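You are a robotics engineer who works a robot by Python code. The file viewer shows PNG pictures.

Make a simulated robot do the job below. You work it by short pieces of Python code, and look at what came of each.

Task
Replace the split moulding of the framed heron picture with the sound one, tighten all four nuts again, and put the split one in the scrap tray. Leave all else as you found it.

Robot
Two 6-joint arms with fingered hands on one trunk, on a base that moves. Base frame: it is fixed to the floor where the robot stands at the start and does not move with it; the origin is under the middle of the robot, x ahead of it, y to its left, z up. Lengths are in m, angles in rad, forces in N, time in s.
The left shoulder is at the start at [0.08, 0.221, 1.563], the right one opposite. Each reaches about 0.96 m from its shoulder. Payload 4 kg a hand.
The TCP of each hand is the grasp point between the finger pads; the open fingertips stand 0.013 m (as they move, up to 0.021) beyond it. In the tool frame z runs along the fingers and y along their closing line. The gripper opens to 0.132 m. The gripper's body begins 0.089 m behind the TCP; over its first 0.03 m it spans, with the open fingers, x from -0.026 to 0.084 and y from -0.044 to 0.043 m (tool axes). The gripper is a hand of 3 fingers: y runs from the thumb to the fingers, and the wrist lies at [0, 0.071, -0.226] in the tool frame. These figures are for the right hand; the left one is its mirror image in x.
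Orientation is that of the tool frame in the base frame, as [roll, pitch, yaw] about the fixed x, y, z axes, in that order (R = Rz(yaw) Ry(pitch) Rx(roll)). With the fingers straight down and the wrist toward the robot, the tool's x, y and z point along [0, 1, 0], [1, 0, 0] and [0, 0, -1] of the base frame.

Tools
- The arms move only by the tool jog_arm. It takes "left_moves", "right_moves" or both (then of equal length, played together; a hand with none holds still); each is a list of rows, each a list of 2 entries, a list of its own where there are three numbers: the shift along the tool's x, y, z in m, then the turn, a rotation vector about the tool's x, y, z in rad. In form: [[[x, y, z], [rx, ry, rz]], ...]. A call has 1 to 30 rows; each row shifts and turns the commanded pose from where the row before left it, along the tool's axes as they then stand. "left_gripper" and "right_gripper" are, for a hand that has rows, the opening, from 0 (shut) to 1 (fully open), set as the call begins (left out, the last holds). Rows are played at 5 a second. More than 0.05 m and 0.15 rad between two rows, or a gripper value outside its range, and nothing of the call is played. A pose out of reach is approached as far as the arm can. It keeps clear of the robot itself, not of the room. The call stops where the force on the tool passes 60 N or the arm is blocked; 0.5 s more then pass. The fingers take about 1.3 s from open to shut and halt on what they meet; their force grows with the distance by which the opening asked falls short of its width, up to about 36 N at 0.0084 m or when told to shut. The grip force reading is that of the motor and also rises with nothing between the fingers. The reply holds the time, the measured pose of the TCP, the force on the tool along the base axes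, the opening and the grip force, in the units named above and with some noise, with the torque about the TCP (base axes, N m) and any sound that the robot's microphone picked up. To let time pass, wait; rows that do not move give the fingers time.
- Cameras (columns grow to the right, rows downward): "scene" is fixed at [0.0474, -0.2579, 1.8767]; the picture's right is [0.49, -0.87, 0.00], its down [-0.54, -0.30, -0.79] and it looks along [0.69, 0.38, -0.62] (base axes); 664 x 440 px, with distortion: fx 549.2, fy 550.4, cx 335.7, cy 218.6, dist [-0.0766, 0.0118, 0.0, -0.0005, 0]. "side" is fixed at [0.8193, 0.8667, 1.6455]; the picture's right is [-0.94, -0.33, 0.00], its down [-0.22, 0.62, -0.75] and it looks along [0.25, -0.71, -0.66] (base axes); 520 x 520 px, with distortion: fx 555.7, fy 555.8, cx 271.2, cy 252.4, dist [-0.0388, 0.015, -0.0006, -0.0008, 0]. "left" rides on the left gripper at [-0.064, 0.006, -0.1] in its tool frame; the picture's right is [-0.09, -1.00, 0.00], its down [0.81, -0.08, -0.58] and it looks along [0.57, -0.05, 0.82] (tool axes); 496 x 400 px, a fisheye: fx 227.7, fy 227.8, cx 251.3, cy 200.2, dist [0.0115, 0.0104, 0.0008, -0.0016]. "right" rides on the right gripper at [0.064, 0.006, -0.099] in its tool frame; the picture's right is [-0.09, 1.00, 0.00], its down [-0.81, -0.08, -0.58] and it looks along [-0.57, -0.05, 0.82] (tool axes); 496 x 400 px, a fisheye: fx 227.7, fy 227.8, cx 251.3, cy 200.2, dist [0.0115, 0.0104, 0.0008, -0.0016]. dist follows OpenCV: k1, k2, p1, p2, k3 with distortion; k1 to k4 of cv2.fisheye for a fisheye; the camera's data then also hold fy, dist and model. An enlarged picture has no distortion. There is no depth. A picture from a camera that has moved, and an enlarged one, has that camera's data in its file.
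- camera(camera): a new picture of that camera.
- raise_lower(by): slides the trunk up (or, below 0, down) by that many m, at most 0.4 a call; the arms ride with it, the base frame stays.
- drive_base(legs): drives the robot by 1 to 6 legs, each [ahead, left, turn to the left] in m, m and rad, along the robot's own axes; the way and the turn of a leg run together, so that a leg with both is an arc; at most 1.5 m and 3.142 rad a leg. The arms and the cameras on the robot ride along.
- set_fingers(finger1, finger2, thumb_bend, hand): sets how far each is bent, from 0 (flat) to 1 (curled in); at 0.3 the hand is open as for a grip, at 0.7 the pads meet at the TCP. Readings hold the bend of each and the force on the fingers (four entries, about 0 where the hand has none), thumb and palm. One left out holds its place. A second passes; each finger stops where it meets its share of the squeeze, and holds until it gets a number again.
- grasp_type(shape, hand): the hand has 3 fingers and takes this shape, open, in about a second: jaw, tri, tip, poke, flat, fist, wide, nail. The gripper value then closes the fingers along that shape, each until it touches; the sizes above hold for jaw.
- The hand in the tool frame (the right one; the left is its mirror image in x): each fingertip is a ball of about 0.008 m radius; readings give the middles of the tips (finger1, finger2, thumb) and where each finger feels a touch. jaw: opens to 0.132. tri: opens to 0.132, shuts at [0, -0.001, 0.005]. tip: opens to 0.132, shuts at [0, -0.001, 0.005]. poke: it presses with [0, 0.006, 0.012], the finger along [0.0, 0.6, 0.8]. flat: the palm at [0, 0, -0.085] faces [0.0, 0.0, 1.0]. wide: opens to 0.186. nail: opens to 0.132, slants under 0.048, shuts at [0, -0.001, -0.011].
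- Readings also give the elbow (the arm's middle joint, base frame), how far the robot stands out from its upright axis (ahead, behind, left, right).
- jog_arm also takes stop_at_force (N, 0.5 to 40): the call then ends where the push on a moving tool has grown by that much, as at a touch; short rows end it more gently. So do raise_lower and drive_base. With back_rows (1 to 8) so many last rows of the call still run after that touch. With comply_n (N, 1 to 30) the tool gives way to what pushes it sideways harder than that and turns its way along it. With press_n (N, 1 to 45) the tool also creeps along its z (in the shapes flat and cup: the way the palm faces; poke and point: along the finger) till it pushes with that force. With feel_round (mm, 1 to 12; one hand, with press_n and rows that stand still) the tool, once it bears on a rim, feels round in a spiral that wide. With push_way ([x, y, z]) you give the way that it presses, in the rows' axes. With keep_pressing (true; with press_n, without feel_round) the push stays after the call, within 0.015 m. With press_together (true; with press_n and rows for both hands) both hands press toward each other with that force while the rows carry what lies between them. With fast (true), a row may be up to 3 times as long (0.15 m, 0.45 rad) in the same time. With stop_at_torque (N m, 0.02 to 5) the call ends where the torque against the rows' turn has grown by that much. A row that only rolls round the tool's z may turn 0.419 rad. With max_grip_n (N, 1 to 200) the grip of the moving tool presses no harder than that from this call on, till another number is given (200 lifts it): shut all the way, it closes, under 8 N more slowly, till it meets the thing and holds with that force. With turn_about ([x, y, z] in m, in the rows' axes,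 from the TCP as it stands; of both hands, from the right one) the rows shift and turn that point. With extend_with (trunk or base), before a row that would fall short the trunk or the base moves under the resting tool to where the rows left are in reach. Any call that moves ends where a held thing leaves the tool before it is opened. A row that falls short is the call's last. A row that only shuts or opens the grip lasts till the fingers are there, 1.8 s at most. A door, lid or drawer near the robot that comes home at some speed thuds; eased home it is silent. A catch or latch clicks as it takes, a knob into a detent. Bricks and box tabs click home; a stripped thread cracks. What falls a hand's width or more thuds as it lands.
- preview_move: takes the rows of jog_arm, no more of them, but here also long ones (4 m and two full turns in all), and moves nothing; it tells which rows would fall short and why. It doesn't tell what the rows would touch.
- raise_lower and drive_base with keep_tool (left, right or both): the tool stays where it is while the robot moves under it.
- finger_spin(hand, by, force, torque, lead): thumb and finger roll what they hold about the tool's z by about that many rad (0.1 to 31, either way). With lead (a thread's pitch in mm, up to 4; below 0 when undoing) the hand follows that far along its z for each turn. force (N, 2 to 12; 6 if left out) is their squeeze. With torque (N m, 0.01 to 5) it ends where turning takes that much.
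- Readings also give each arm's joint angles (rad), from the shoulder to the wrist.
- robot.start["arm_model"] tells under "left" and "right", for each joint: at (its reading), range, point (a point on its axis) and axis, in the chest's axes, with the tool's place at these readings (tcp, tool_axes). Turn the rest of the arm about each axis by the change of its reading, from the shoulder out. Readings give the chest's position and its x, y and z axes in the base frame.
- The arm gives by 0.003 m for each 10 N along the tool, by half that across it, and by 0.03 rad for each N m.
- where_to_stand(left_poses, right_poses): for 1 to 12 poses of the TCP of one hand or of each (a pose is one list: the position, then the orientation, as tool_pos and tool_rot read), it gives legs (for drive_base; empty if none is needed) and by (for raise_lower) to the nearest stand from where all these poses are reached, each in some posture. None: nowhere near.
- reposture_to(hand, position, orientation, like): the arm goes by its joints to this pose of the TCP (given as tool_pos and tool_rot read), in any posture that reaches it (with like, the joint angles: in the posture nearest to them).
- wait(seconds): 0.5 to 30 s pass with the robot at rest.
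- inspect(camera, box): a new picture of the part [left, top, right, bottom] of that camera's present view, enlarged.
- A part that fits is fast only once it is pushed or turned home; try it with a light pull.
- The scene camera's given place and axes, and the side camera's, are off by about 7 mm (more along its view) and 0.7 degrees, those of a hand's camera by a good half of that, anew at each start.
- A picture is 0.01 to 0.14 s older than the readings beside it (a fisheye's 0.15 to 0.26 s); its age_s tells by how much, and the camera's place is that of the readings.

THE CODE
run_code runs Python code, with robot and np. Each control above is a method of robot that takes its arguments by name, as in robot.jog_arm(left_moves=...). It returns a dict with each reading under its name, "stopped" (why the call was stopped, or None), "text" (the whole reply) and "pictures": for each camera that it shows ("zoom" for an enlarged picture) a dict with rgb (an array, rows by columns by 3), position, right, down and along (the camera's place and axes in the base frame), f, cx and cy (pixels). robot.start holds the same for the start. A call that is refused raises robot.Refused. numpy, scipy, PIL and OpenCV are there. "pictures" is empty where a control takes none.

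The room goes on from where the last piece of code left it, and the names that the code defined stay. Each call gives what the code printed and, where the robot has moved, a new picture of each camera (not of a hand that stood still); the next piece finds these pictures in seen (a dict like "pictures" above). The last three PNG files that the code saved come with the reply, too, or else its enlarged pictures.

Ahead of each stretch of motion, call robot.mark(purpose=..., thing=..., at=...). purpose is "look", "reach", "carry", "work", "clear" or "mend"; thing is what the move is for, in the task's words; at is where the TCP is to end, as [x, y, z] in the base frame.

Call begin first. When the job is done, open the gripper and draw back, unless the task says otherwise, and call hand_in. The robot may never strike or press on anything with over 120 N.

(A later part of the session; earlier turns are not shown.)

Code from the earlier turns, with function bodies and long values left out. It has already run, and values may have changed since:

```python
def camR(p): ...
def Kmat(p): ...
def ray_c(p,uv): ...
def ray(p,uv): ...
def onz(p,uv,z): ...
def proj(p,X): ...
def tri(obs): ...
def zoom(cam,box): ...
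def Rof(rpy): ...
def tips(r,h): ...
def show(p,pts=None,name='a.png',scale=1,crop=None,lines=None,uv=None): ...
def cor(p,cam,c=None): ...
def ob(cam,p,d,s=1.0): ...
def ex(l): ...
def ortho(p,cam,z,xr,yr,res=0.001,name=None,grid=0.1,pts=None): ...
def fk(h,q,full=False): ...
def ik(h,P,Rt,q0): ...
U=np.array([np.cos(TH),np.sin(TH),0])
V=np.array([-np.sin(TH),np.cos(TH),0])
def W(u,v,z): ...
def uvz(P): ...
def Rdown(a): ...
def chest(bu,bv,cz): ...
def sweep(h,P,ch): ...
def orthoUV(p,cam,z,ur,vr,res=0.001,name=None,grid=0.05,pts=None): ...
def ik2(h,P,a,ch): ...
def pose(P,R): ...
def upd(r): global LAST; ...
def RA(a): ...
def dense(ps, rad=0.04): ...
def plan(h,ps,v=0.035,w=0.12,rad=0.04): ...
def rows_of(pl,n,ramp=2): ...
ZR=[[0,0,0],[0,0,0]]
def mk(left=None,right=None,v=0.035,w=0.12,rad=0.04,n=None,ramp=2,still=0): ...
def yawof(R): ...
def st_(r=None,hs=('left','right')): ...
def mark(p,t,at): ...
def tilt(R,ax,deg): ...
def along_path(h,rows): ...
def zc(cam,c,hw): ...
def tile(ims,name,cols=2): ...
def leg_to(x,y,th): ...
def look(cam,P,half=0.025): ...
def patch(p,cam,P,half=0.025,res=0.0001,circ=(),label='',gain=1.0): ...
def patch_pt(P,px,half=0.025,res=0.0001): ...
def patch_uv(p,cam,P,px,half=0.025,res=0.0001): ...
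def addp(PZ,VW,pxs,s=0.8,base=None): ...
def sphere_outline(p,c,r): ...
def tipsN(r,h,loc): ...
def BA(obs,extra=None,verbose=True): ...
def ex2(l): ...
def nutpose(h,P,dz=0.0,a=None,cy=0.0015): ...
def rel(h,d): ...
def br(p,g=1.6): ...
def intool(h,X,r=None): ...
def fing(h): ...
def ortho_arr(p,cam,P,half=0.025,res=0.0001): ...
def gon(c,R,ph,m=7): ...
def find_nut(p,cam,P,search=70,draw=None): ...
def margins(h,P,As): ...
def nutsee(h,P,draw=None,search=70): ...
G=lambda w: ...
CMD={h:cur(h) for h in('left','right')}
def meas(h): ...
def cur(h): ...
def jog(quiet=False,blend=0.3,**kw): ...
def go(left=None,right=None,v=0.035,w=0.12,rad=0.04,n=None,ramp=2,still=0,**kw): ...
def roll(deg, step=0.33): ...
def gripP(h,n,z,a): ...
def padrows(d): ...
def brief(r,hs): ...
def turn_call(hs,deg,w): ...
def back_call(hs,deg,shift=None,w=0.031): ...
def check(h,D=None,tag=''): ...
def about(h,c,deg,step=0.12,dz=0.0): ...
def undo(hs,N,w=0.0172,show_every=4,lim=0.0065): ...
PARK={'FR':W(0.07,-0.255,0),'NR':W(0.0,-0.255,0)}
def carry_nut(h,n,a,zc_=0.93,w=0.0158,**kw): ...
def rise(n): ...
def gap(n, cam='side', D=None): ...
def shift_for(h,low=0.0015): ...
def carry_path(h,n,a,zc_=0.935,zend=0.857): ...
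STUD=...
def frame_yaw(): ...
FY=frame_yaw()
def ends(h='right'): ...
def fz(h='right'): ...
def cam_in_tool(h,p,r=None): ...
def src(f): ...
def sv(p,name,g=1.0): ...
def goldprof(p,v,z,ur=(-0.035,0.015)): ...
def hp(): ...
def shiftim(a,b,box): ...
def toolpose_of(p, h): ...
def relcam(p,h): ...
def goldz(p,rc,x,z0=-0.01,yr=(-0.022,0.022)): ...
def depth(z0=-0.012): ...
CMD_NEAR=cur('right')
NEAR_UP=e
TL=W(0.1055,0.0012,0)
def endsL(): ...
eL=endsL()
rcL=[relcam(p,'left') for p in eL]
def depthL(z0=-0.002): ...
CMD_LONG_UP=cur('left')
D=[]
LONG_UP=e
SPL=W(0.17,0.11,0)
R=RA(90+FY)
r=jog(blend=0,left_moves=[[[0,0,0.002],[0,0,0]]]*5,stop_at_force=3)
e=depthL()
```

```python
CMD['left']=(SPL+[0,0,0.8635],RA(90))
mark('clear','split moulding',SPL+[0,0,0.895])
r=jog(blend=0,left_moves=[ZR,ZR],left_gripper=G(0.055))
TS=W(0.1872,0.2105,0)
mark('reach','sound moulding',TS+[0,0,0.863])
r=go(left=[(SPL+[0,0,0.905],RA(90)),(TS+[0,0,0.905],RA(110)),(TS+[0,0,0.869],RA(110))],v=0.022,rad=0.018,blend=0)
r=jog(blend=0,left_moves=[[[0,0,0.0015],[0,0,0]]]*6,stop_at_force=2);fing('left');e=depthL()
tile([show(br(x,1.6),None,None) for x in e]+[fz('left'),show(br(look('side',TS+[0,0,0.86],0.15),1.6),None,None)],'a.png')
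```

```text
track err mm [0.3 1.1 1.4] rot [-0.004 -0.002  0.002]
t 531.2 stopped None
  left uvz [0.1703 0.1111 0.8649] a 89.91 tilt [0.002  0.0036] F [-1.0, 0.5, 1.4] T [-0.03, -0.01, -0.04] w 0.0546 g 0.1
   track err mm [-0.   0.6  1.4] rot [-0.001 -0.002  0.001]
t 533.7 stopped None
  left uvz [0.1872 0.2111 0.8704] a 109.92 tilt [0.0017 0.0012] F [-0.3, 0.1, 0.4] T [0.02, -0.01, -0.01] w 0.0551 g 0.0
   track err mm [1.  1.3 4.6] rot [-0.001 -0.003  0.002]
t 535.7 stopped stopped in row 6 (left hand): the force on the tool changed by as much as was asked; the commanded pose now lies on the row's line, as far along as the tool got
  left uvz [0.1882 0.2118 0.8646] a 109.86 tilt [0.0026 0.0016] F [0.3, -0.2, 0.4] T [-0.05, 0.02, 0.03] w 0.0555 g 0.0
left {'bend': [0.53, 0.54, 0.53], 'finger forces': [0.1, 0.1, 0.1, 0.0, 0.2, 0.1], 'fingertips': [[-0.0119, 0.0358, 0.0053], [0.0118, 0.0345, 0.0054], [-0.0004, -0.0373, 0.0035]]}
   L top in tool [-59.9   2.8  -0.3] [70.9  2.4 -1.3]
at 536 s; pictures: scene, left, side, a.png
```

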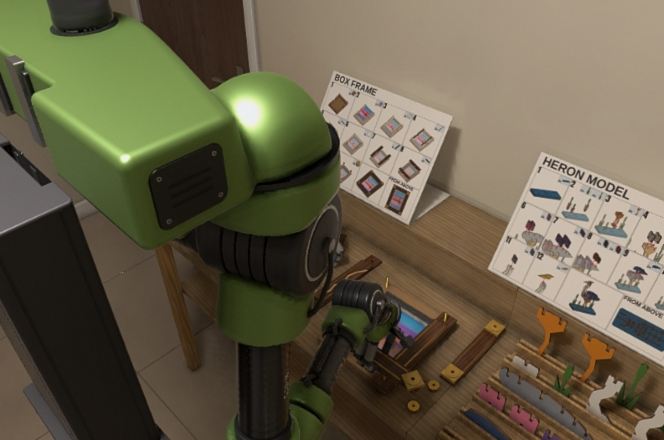

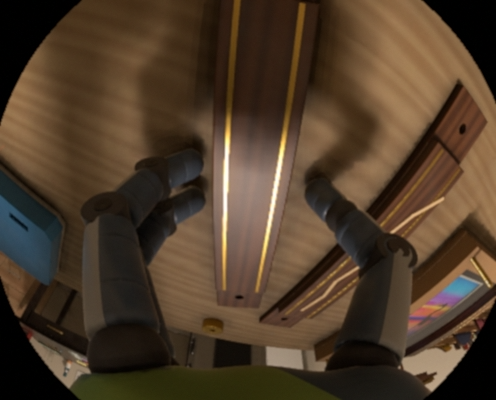

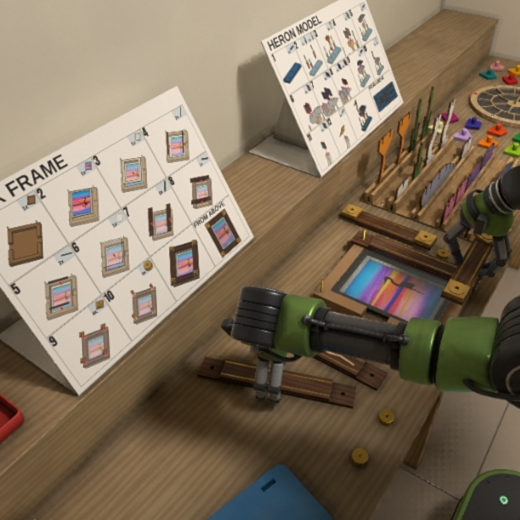

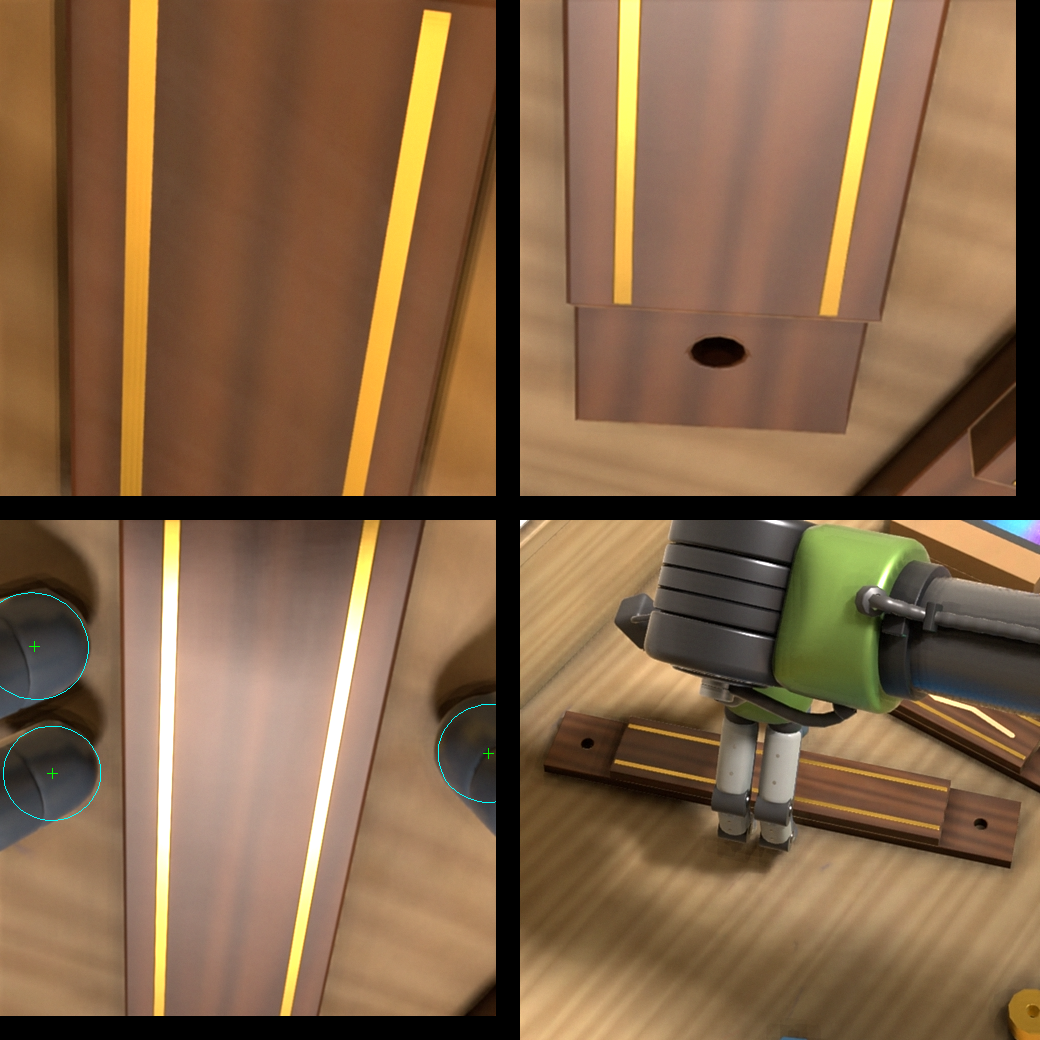

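```python
CMD['left']=(TS+[0,0,0.8635],RA(110))
r=jog(blend=0,left_moves=[[[0,0,0.0015],[0,0,0]]]+[ZR]*8,left_gripper=0.0,max_grip_n=20);fing('left');e=depthL()
assert r['left_finger forces'][4]>14
mark('carry','sound moulding',TL+[0,0,0.891])
r=go(left=[(TS+[0,0,0.91],RA(110)),(W(0.125,0.05,0.94),RA(94)),(TL+[0,0,0.9335],RA(90+FY))],v=0.022,rad=0.025,ramp=3,still=2,blend=0);fing('left');e=depthL()
def holeview(cam,n,z):
    P=STUD[n]*[1,1,0]+[0,0,z];p=look(cam,P,0.04);return p,patch(p,cam,P,half=0.025,circ=(0.004,),label='%s %s z %.4f'%(n,cam,z),gain=1.7)
zl=0.8855+(0.9335-0.8908)
HV={k:holeview(k[0],k[1],zl) for k in [('side','NL'),('side','FL'),('left','NL'),('scene','FL')]}
tile([v[1] for v in HV.values()],'a.png',2)
tile([show(br(x,1.6),None,None) for x in e+[LONG_UP[0],LONG_UP[1]]],'b.png',2)
depth(-0.002);
```

```text
track err mm [1.3 1.1 2.1] rot [-0.002 -0.005  0.002]
t 537.5 stopped None
  left uvz [0.1885 0.2116 0.8641] a 109.86 tilt [0.0042 0.0032] F [-0.3, -0.1, 3.9] T [0.08, 0.03, 0.0] w 0.0374 g 20.0
left {'mean force': [-0.15, -0.76, 4.0], 'bend': [0.6, 0.6, 0.58], 'finger forces': [12.2, 11.6, 0.0, 0.0, 19.7, 0.0], 'fingertips': [[-0.0122, 0.0243, 0.0047], [0.0122, 0.0245, 0.0052], [0.0001, -0.0266, 0.003]], 'touch': [[-0.0113, 0.0206, 0.0061], [0.012, 0.0195, 0.0062], [0.0005, -0.0211, 0.0032]]}
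   L top in tool [-60.   -0.6  -1.3] [69.5 -0.1 -2.4]
   track err mm [ 0.4  0.5 -0.6] rot [-0.004  0.002  0.   ]
t 541.2 stopped None
  left uvz [0.1059 0.0017 0.9329] a 90.71 tilt [-0.002   0.0036] F [0.0, 0.3, 0.1] T [-0.01, 0.02, -0.01] w 0.0371 g 20.1
left {'mean force': [-0.42, -0.22, -0.92], 'bend': [0.6, 0.6, 0.58], 'finger forces': [9.3, 9.5, 0.1, 0.0, 18.8, 0.0], 'fingertips': [[-0.0122, 0.0243, 0.0047], [0.0122, 0.0245, 0.0052], [0.0001, -0.0266, 0.003]], 'touch': [[-0.0119, 0.0188, 0.0052], [0.0127, 0.0189, 0.0051], [-0.0005, -0.0206, 0.0033]]}
   L top in tool [-59.9  -0.5  -1. ] [69.3 -0.3 -2.5]
   top in tool [66.  -0.3 -2.7] [-64.2   0.1  -0.4]
at 541 s; pictures: scene, left, side, a.png, b.png
```

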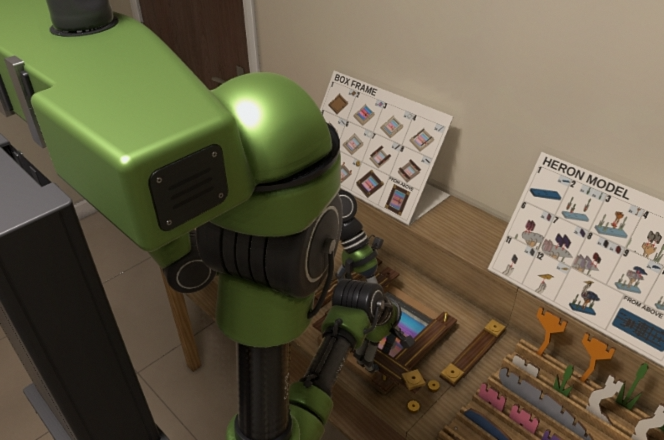

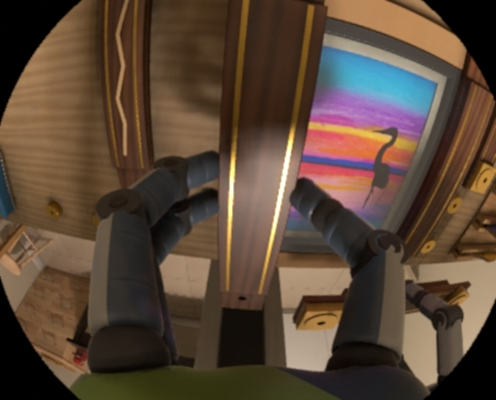

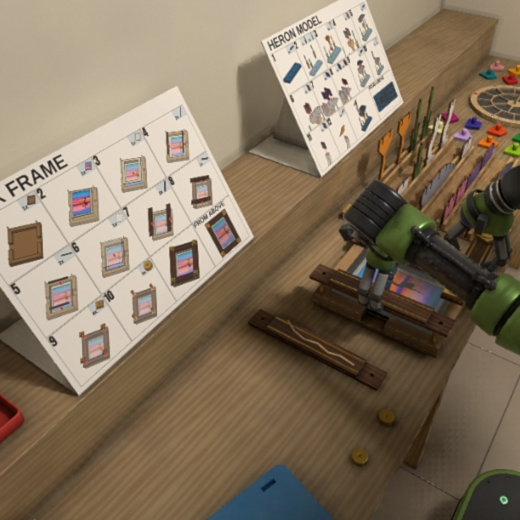

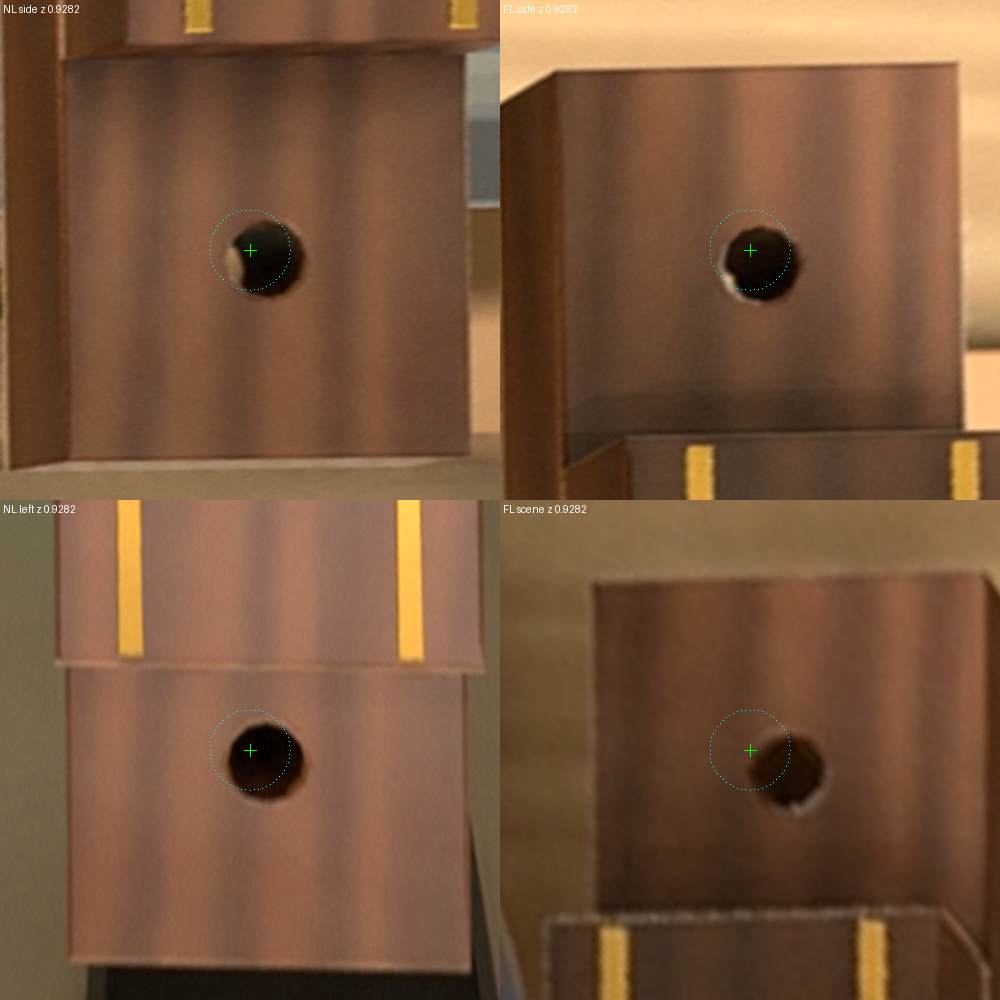

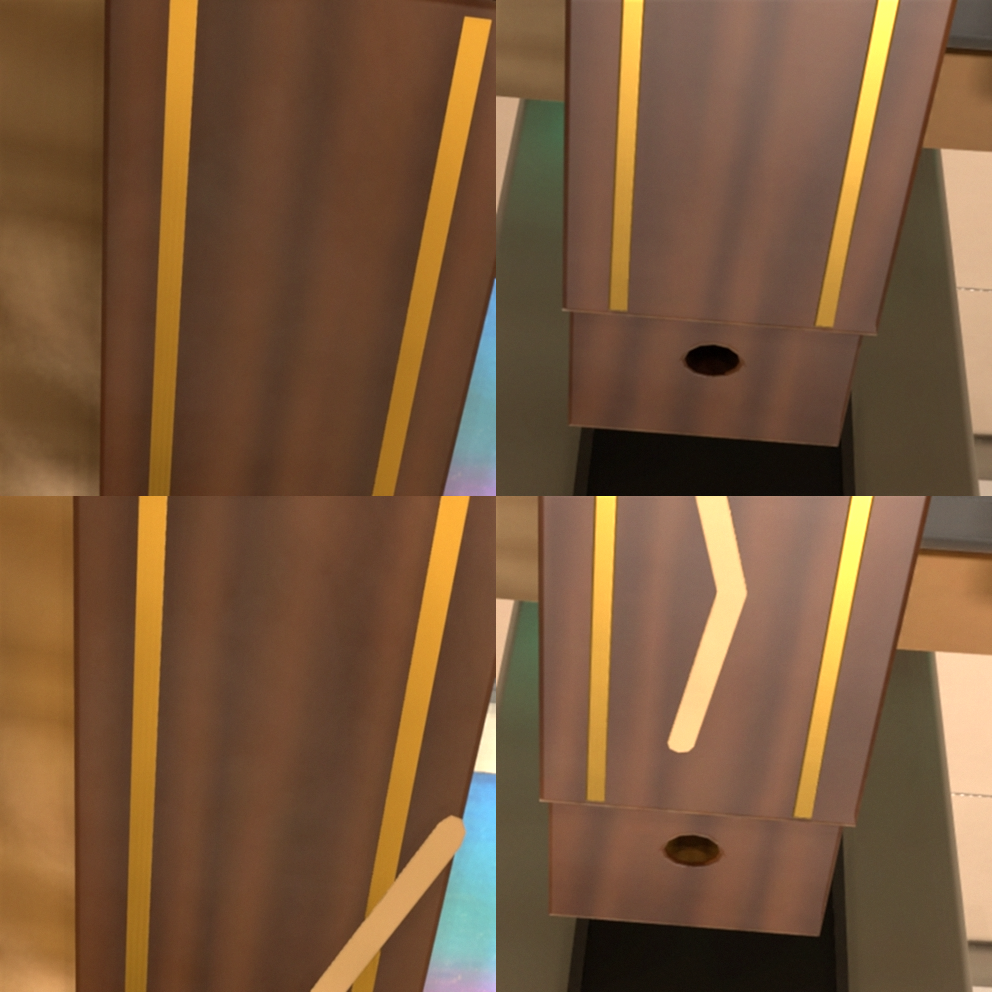

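```python
def tripatch(obs,P,half=0.025,res=0.0001):
    A=np.zeros((3,3));b=np.zeros(3);rs=[]
    for p,cam,(x,y) in obs:
        X=P+(half-y*res)*U+(half-x*res)*V;o=np.array(cor(p,cam)['position']);d=(X-o)/np.linalg.norm(X-o)
        M=np.eye(3)-np.outer(d,d);A+=M;b+=M@o;rs.append((o,M))
    X=np.linalg.solve(A,b);return X,[round(1e3*float(np.linalg.norm(M@(X-o))),2) for o,M in rs]
for n,obs in [('FL',[('side',(262,264)),('scene',(287,272))]),('NL',[('side',(266,259)),('left',(267,262))])]:
    X,e_=tripatch([(HV[(c,n)][0],c,xy) for c,xy in obs],STUD[n]*[1,1,0]+[0,0,zl]);print(n,uvz(X),e_,'off',np.round((uvz(X)-uvz(STUD[n]))*1e3,1))
# stud positions again (visible below the spare?)
D=[]
for cam,n,z in [('side','NL',0.878),('side','FL',0.878),('right','NL',0.9137),('scene','FR',0.9137)]:
    P=STUD[n]*[1,1,0]+[0,0,z];p=look(cam,P,0.04);D.append(patch(p,cam,P,half=0.02,circ=(0.003,),label='%s %s'%(n,cam),gain=1.7))
tile(D+[show(br(x,1.5),None,None).resize((400,400)) for x in ends()],'a.png',3);fing('right')
```

```text
FL [0.219  0.0021 0.9266] [0.1, 0.1] off [-0.7 -2.7 12.9]
NL [-0.0105  0.0003  0.9283] [0.08, 0.08] off [-0.9 -1.6 14.6]
right {'mean force': [0.27, -0.34, -0.96], 'bend': [0.62, 0.61, 0.6], 'finger forces': [9.7, 7.3, 0.0, 0.1, 17.2, 0.0], 'fingertips': [[0.0119, 0.0215, 0.0037], [-0.0126, 0.0233, 0.0034], [0.0001, -0.0247, 0.0038]], 'touch': [[0.0117, 0.019, 0.0033], [-0.0122, 0.0191, 0.0038], [0.0001, -0.0208, 0.0039]]}
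at 541 s; pictures: a.png
```

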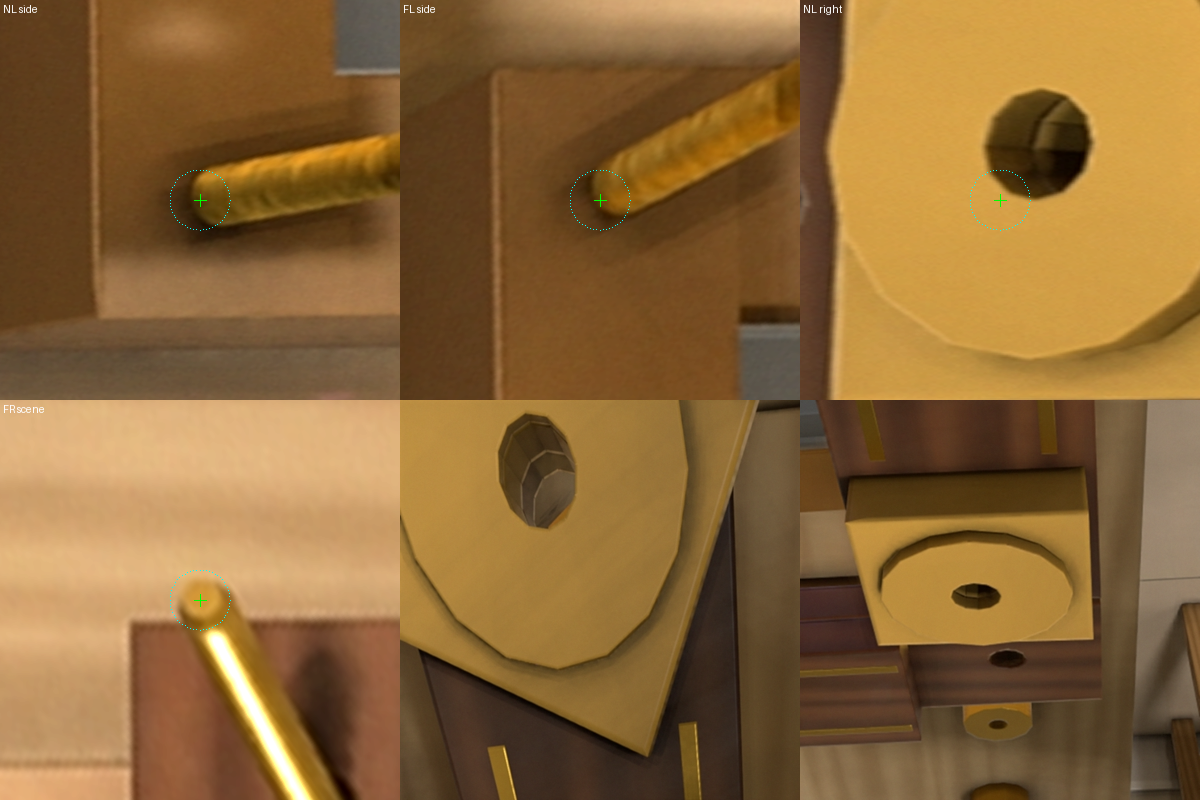

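```python
P,R=cur('left')
r=go(left=[(P+0.0008*U+0.00215*V+[0,0,-0.002],tilt(R,[0,0,1],0.27))],n=2,ramp=0,still=2,blend=0)
zl=0.9253
HV={k:holeview(k[0],k[1],zl) for k in [('side','NL'),('side','FL'),('left','NL'),('scene','FL')]}
tile([v[1] for v in HV.values()],'a.png',2)
```

```text
code14:33: RuntimeWarning: divide by zero encountered in divide
  k=np.arange(n)+.5;wgt=np.minimum(1,np.minimum(k,n-k)/ramp);ss=np.r_[0,np.cumsum(wgt)]/wgt.sum()*s[-1]
   track err mm [ 0.3  0.  -1. ] rot [-0.002  0.002  0.005]
t 542.1 stopped None
  left uvz [0.1066 0.0034 0.9305] a 90.71 tilt [-0.002   0.0016] F [0.3, 0.2, 0.1] T [-0.02, 0.0, 0.0] w 0.0371 g 20.1
at 542 s; pictures: scene, side, a.png
```

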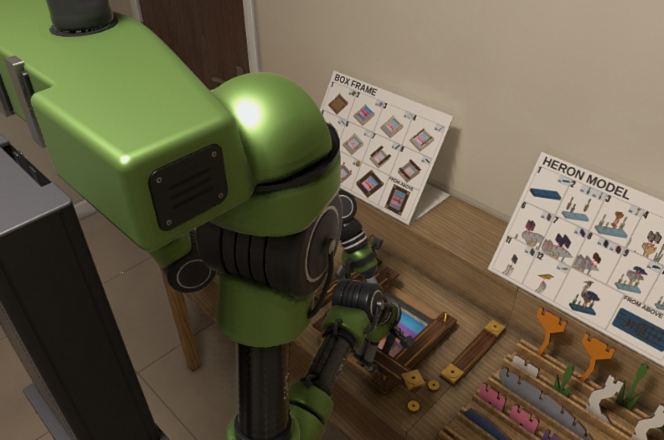

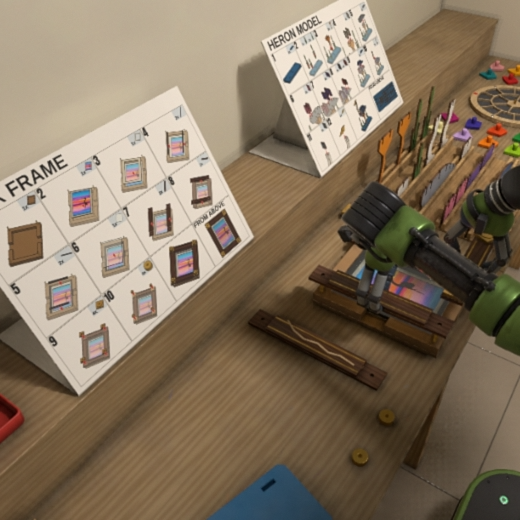

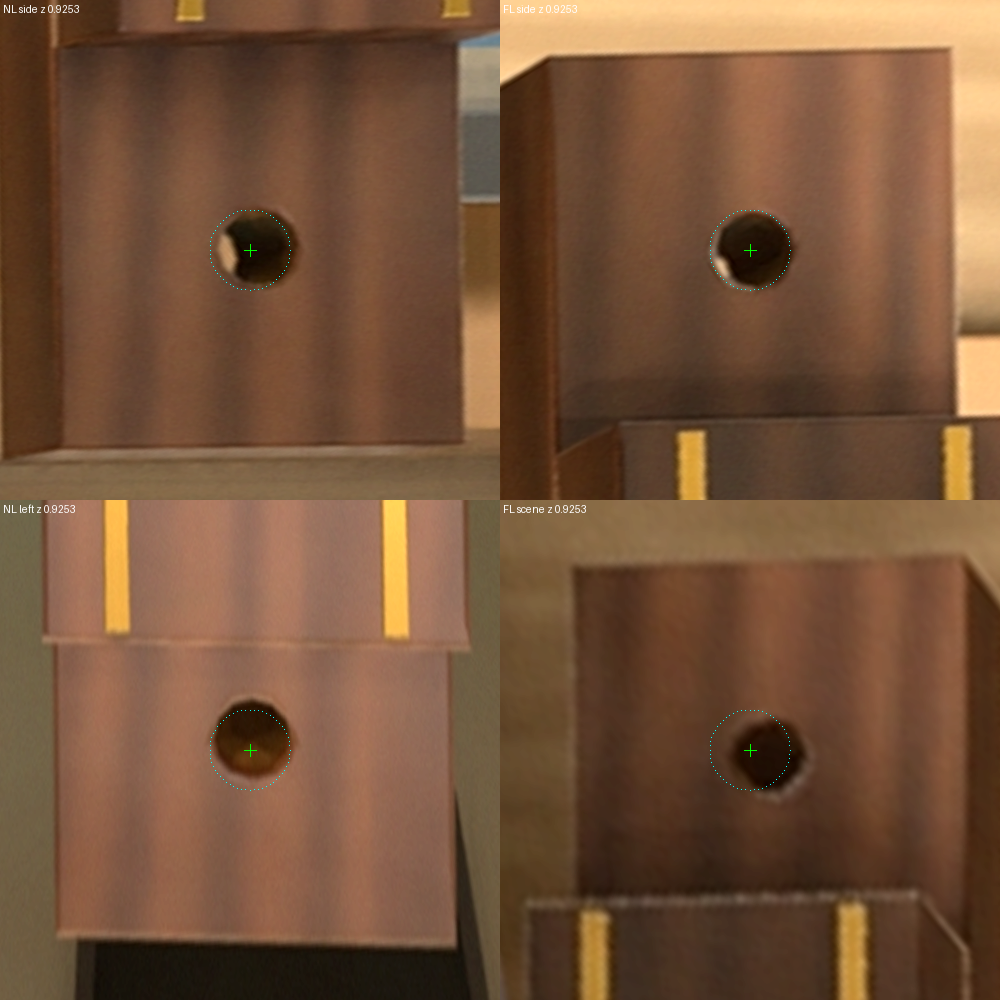

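```python
rows=[[[0,0.0008,0.001],[0,0,0]]]+[[[0,0,0.002],[0,0,0]]]*4+[[[0,0,0.004],[0,0,0]]]*6+[[[0,0,0.002],[0,0,0]]]*4
r=jog(blend=0,left_moves=rows,stop_at_force=4);fing('left');e=depthL()
tile([show(br(x,1.6),None,None) for x in e]+[show(br(look('side',STUD[n]-[0,0,0.02],0.04),1.6),None,None) for n in('FL','NL')],'a.png')
```

```text
track err mm [1.5 0.8 2.9] rot [-0.002  0.002  0.005]
t 545.9 stopped stopped in row 15 (left hand): the force on the tool changed by as much as was asked; the commanded pose now lies on the row's line, as far along as the tool got
  left uvz [0.1078 0.005  0.8934] a 90.71 tilt [-0.002   0.0016] F [0.7, -0.3, -0.4] T [-0.02, 0.0, -0.01] w 0.0361 g 19.9
left {'bend': [0.61, 0.61, 0.59], 'finger forces': [9.2, 9.0, 0.0, 0.1, 18.4, 0.0], 'fingertips': [[-0.0111, 0.0245, 0.0052], [0.0115, 0.0246, 0.0052], [-0.0005, -0.0264, 0.0039]], 'touch': [[-0.0119, 0.0189, 0.0051], [0.0117, 0.0197, 0.005], [-0.0004, -0.0205, 0.0038]]}
   L top in tool [-59.9  -1.3  -1.2] [70.4 -1.1 -1.7]
at 546 s; pictures: scene, left, side, a.png
```

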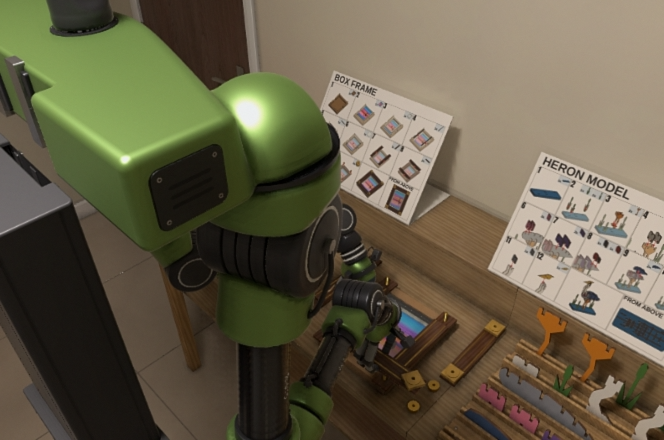

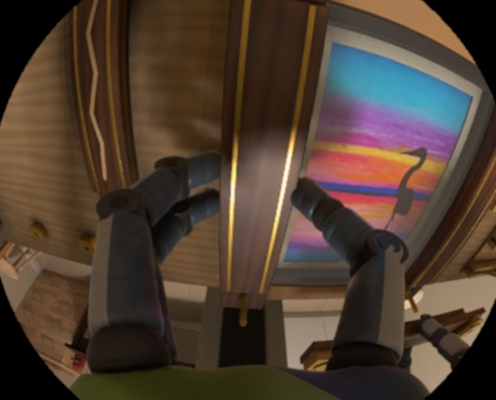

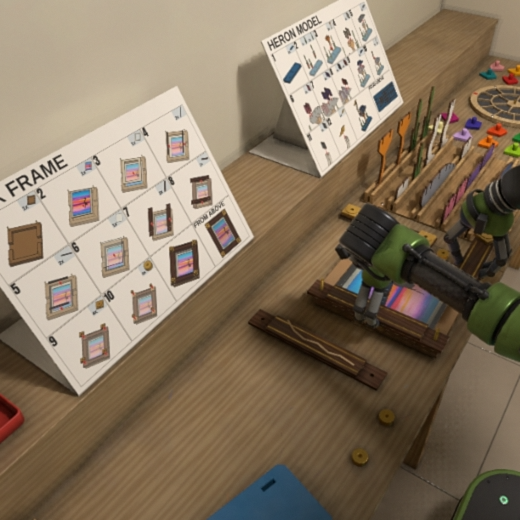

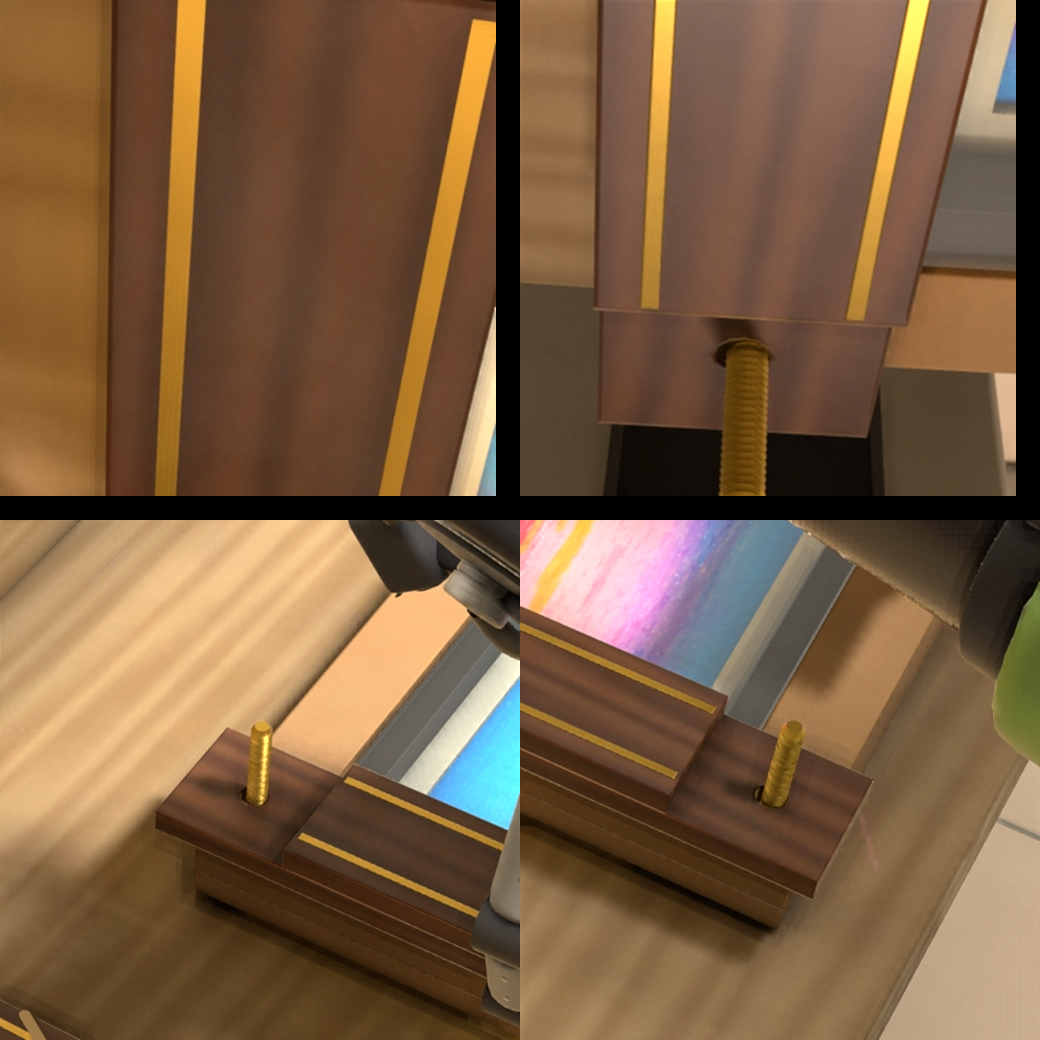

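```python
D=[]
for n,cam in [('NL','side'),('FL','side'),('FR','scene'),('FL','scene')]:
    p=look(cam,STUD[n]-[0,0,0.02],0.045)
    for z in (0.8862,0.9137):
        D.append(patch(p,cam,STUD[n]*[1,1,0]+[0,0,z],half=0.025,res=0.000125,circ=(0.004,) if z<0.9 else (0.0019,),label='%s %s %.4f'%(n,cam,z),gain=1.7))
tile(D,'a.png',4)
```

```text
at 546 s; pictures: a.png
```

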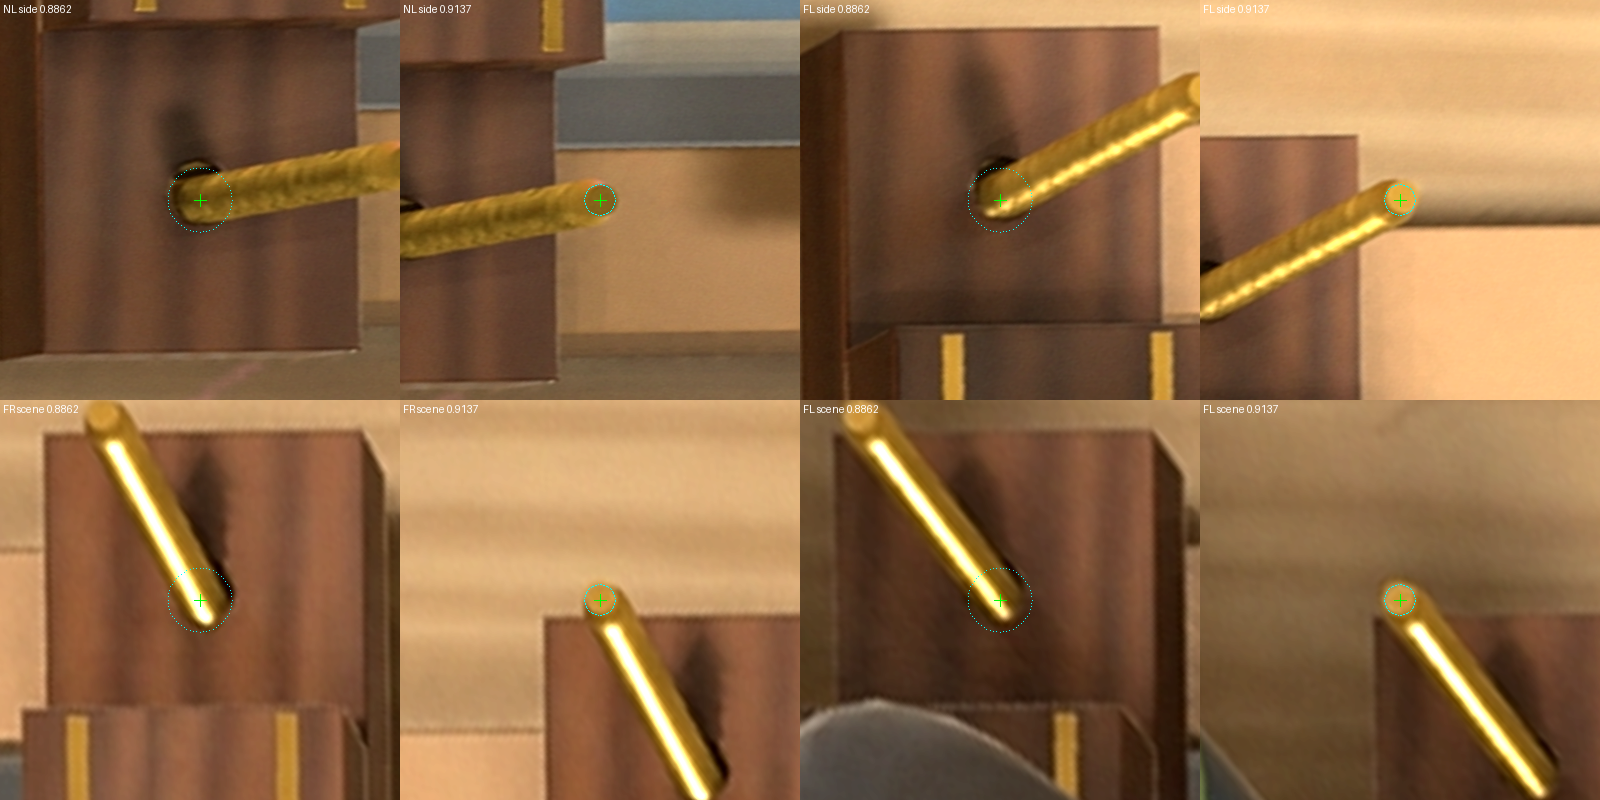

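```python
CMD['left']=(W(0.1070,0.0045,0.8928),cur('left')[1])
mark('clear','sound moulding',W(0.0025,0.2582,0.9))
r=jog(blend=0,left_moves=[ZR,ZR],left_gripper=G(0.055))
mark('carry','near short moulding',CMD_NEAR[0])
P,R=cur('right');Pn=CMD_NEAR[0]*[1,1,0]
r=go(left=[(W(0.107,0.0045,0.935),RA(91)),(W(0.06,0.13,0.93),RA(96)),(PARK['FL']*[1,1,0]+[0,0,0.9],RA(100))],right=[(Pn+[0,0,0.939],R),(Pn+[0,0,0.928],R)],v=0.03,rad=[0.02,0.05],ramp=3,still=2,blend=0) if False else None
rl=mk(left=[(W(0.107,0.0045,0.935),RA(91)),(W(0.06,0.13,0.93),RA(96)),(PARK['FL']*[1,1,0]+[0,0,0.9],RA(100))],v=0.028,rad=0.02,ramp=2)['left_moves']
rr=mk(right=[(Pn+[0,0,0.939],R),(Pn+[0,0,0.928],R)],n=len(rl)-2,rad=0.006,ramp=3)['right_moves']
print(len(rl))
r=jog(blend=0,left_moves=rl+[ZR,ZR],right_moves=[ZR,ZR]+rr+[ZR,ZR]);fing('right');e=depth(-0.002)
zl=0.902+0.037
HV={k:holeview(k[0],k[1],zl) for k in [('side','NL'),('right','NL'),('scene','NR'),('right','NR')]}
tile([v[1] for v in HV.values()],'a.png',2)
tile([show(br(x,1.5),None,None) for x in e+NEAR_UP],'b.png',2)
```

```text
track err mm [0.4 0.3 0.9] rot [0. 0. 0.]
t 547.2 stopped None
  left uvz [0.1074 0.0048 0.8937] a 90.71 tilt [-0.002   0.0016] F [-0.2, 0.4, -0.2] T [0.01, 0.05, 0.02] w 0.0552 g 0.1
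14
   track err mm [-1.2  0.7 -0.2] rot [-0.004 -0.005 -0.002]
   track err mm [-1.   0.5 -0.2] rot [ 0.003 -0.002 -0.002]
t 550.5 stopped None
  left uvz [0.0013 0.2589 0.8998] a 100.11 tilt [0.0043 0.0044] F [0.3, 0.4, 0.4] T [-0.02, 0.01, -0.02] w 0.0553 g 0.1
  right uvz [-0.008  -0.0865  0.9278] a 180.85 tilt [0.0026 0.002 ] F [-1.4, 0.1, -0.1] T [0.03, 0.01, 0.01] w 0.0322 g 20.0
right {'mean force': [0.13, -0.14, -0.62], 'bend': [0.61, 0.61, 0.6], 'finger forces': [8.7, 8.4, 0.0, 0.2, 17.1, 0.0], 'fingertips': [[0.0118, 0.024, 0.0042], [-0.0122, 0.0236, 0.0045], [0.0001, -0.0238, 0.0035]], 'touch': [[0.0122, 0.0198, 0.0039], [-0.0112, 0.02, 0.005], [0.0002, -0.0204, 0.0041]]}
   top in tool [66.   0.7 -2.1] [-63.7   0.6  -0.7]
at 551 s; pictures: scene, right, left, side, a.png, b.png
```

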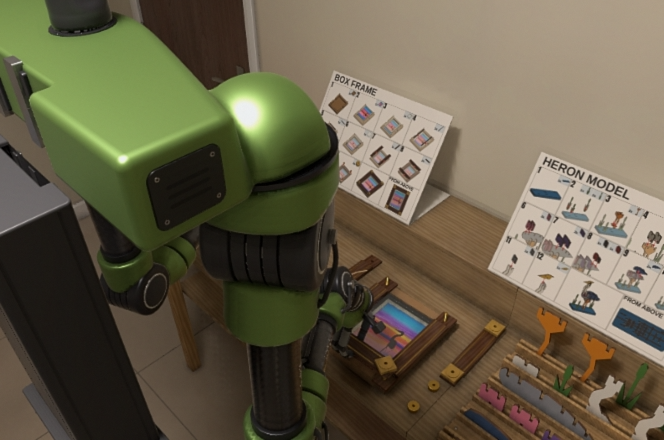

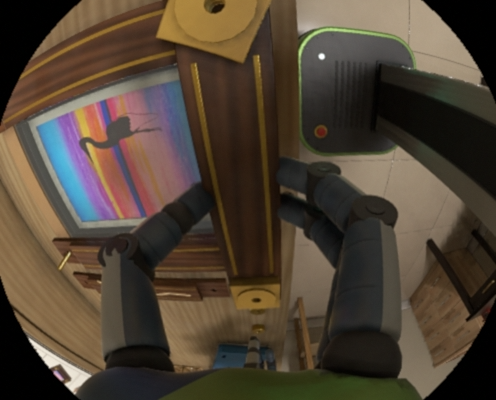

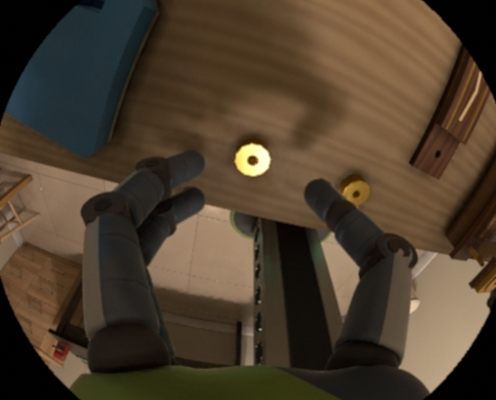

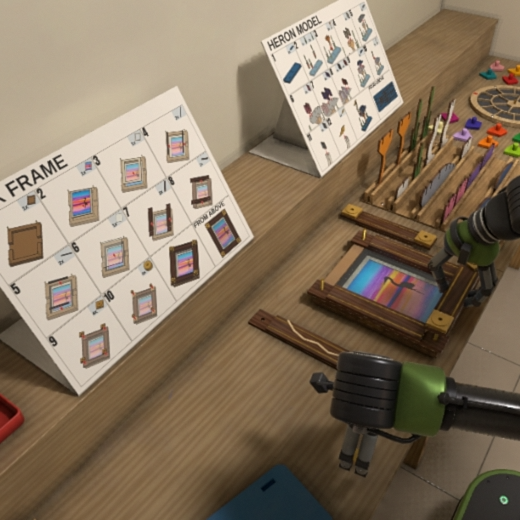

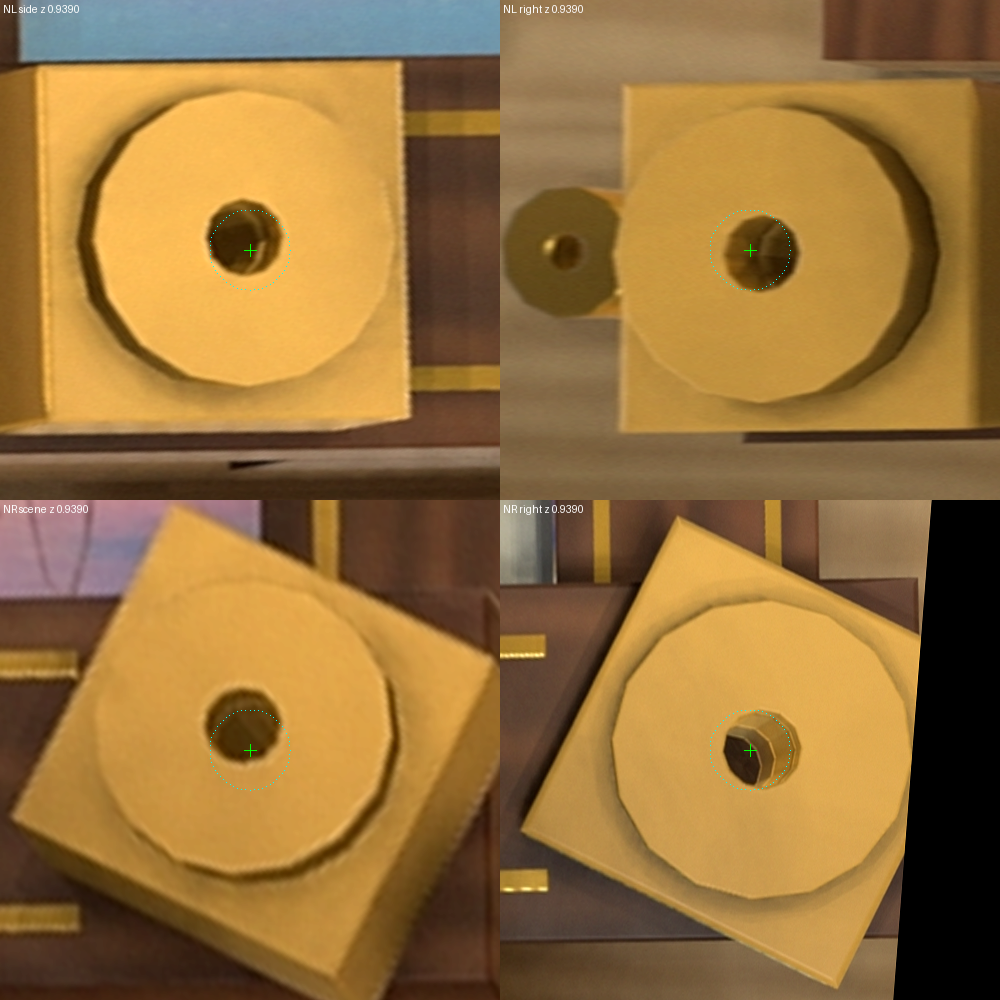

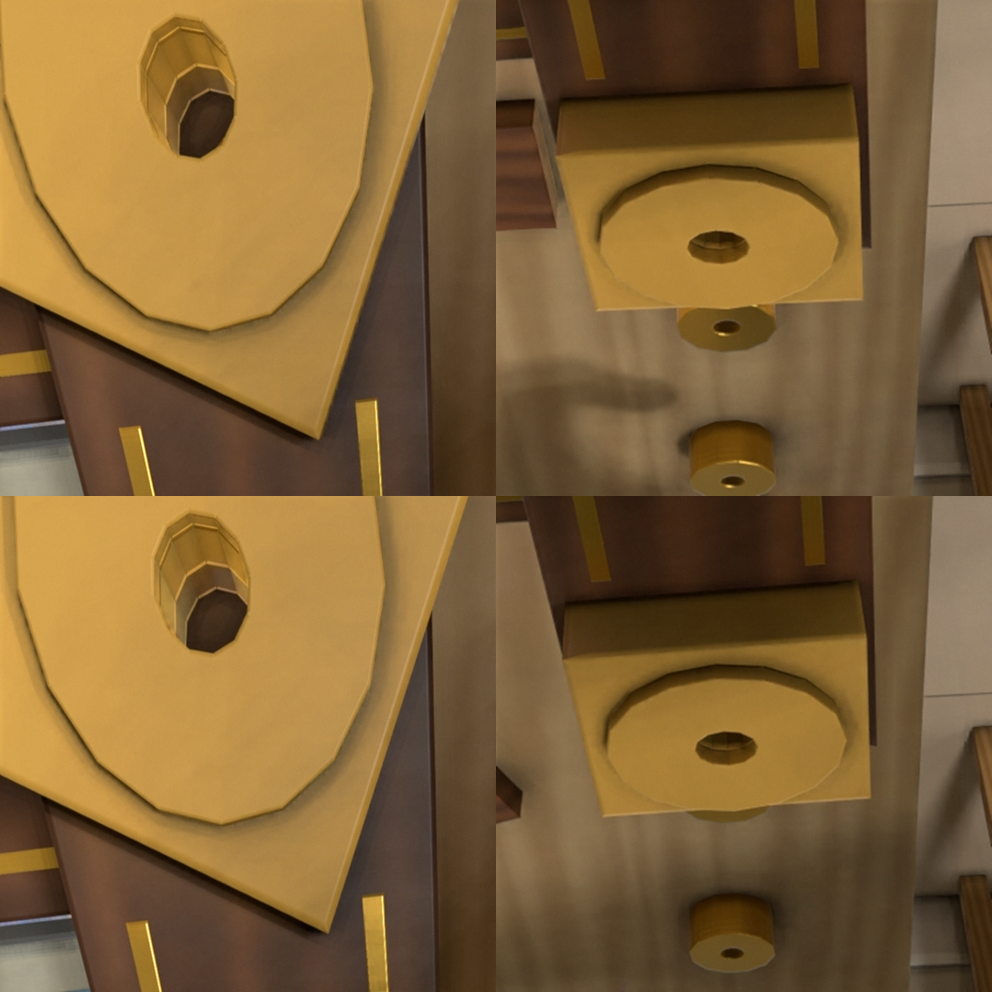

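```python
rows=[[[0,0.0012,0.003],[0,0,0]],[[0,0,0.003],[0,0,0]]]+[[[0,0,0.002],[0,0,0]]]*3+[[[0,0,0.003],[0,0,0]]]*7+[[[0,0,0.002],[0,0,0]]]*3
r=jog(blend=0,right_moves=rows,stop_at_force=4);fing('right');e=depth(-0.002)
tile([show(br(x,1.6),None,None) for x in e]+[show(br(look(c,STUD[n]-[0,0,0.02],0.04),1.6),None,None) for c,n in(('scene','NR'),('side','NL'))],'a.png')
```

```text
track err mm [1.2 0.5 2.9] rot [ 0.001 -0.002 -0.002]
t 554.4 stopped stopped in row 15 (right hand): the force on the tool changed by as much as was asked; the commanded pose now lies on the row's line, as far along as the tool got
  right uvz [-0.007  -0.0865  0.8919] a 180.85 tilt [0.0006 0.002 ] F [-0.2, 0.7, -0.7] T [0.0, 0.0, -0.02] w 0.032 g 19.7
right {'bend': [0.61, 0.61, 0.61], 'finger forces': [9.2, 9.2, 0.0, 0.0, 18.4, 0.0], 'fingertips': [[0.0123, 0.0236, 0.0047], [-0.0122, 0.0236, 0.0045], [-0.0001, -0.0216, 0.0027]], 'touch': [[0.0117, 0.0205, 0.0039], [-0.0116, 0.021, 0.0048], [-0.0005, -0.0192, 0.0033]]}
   top in tool [66.   2.1 -2.3] [-62.3   1.9  -1.8]
at 554 s; pictures: scene, right, side, a.png
```

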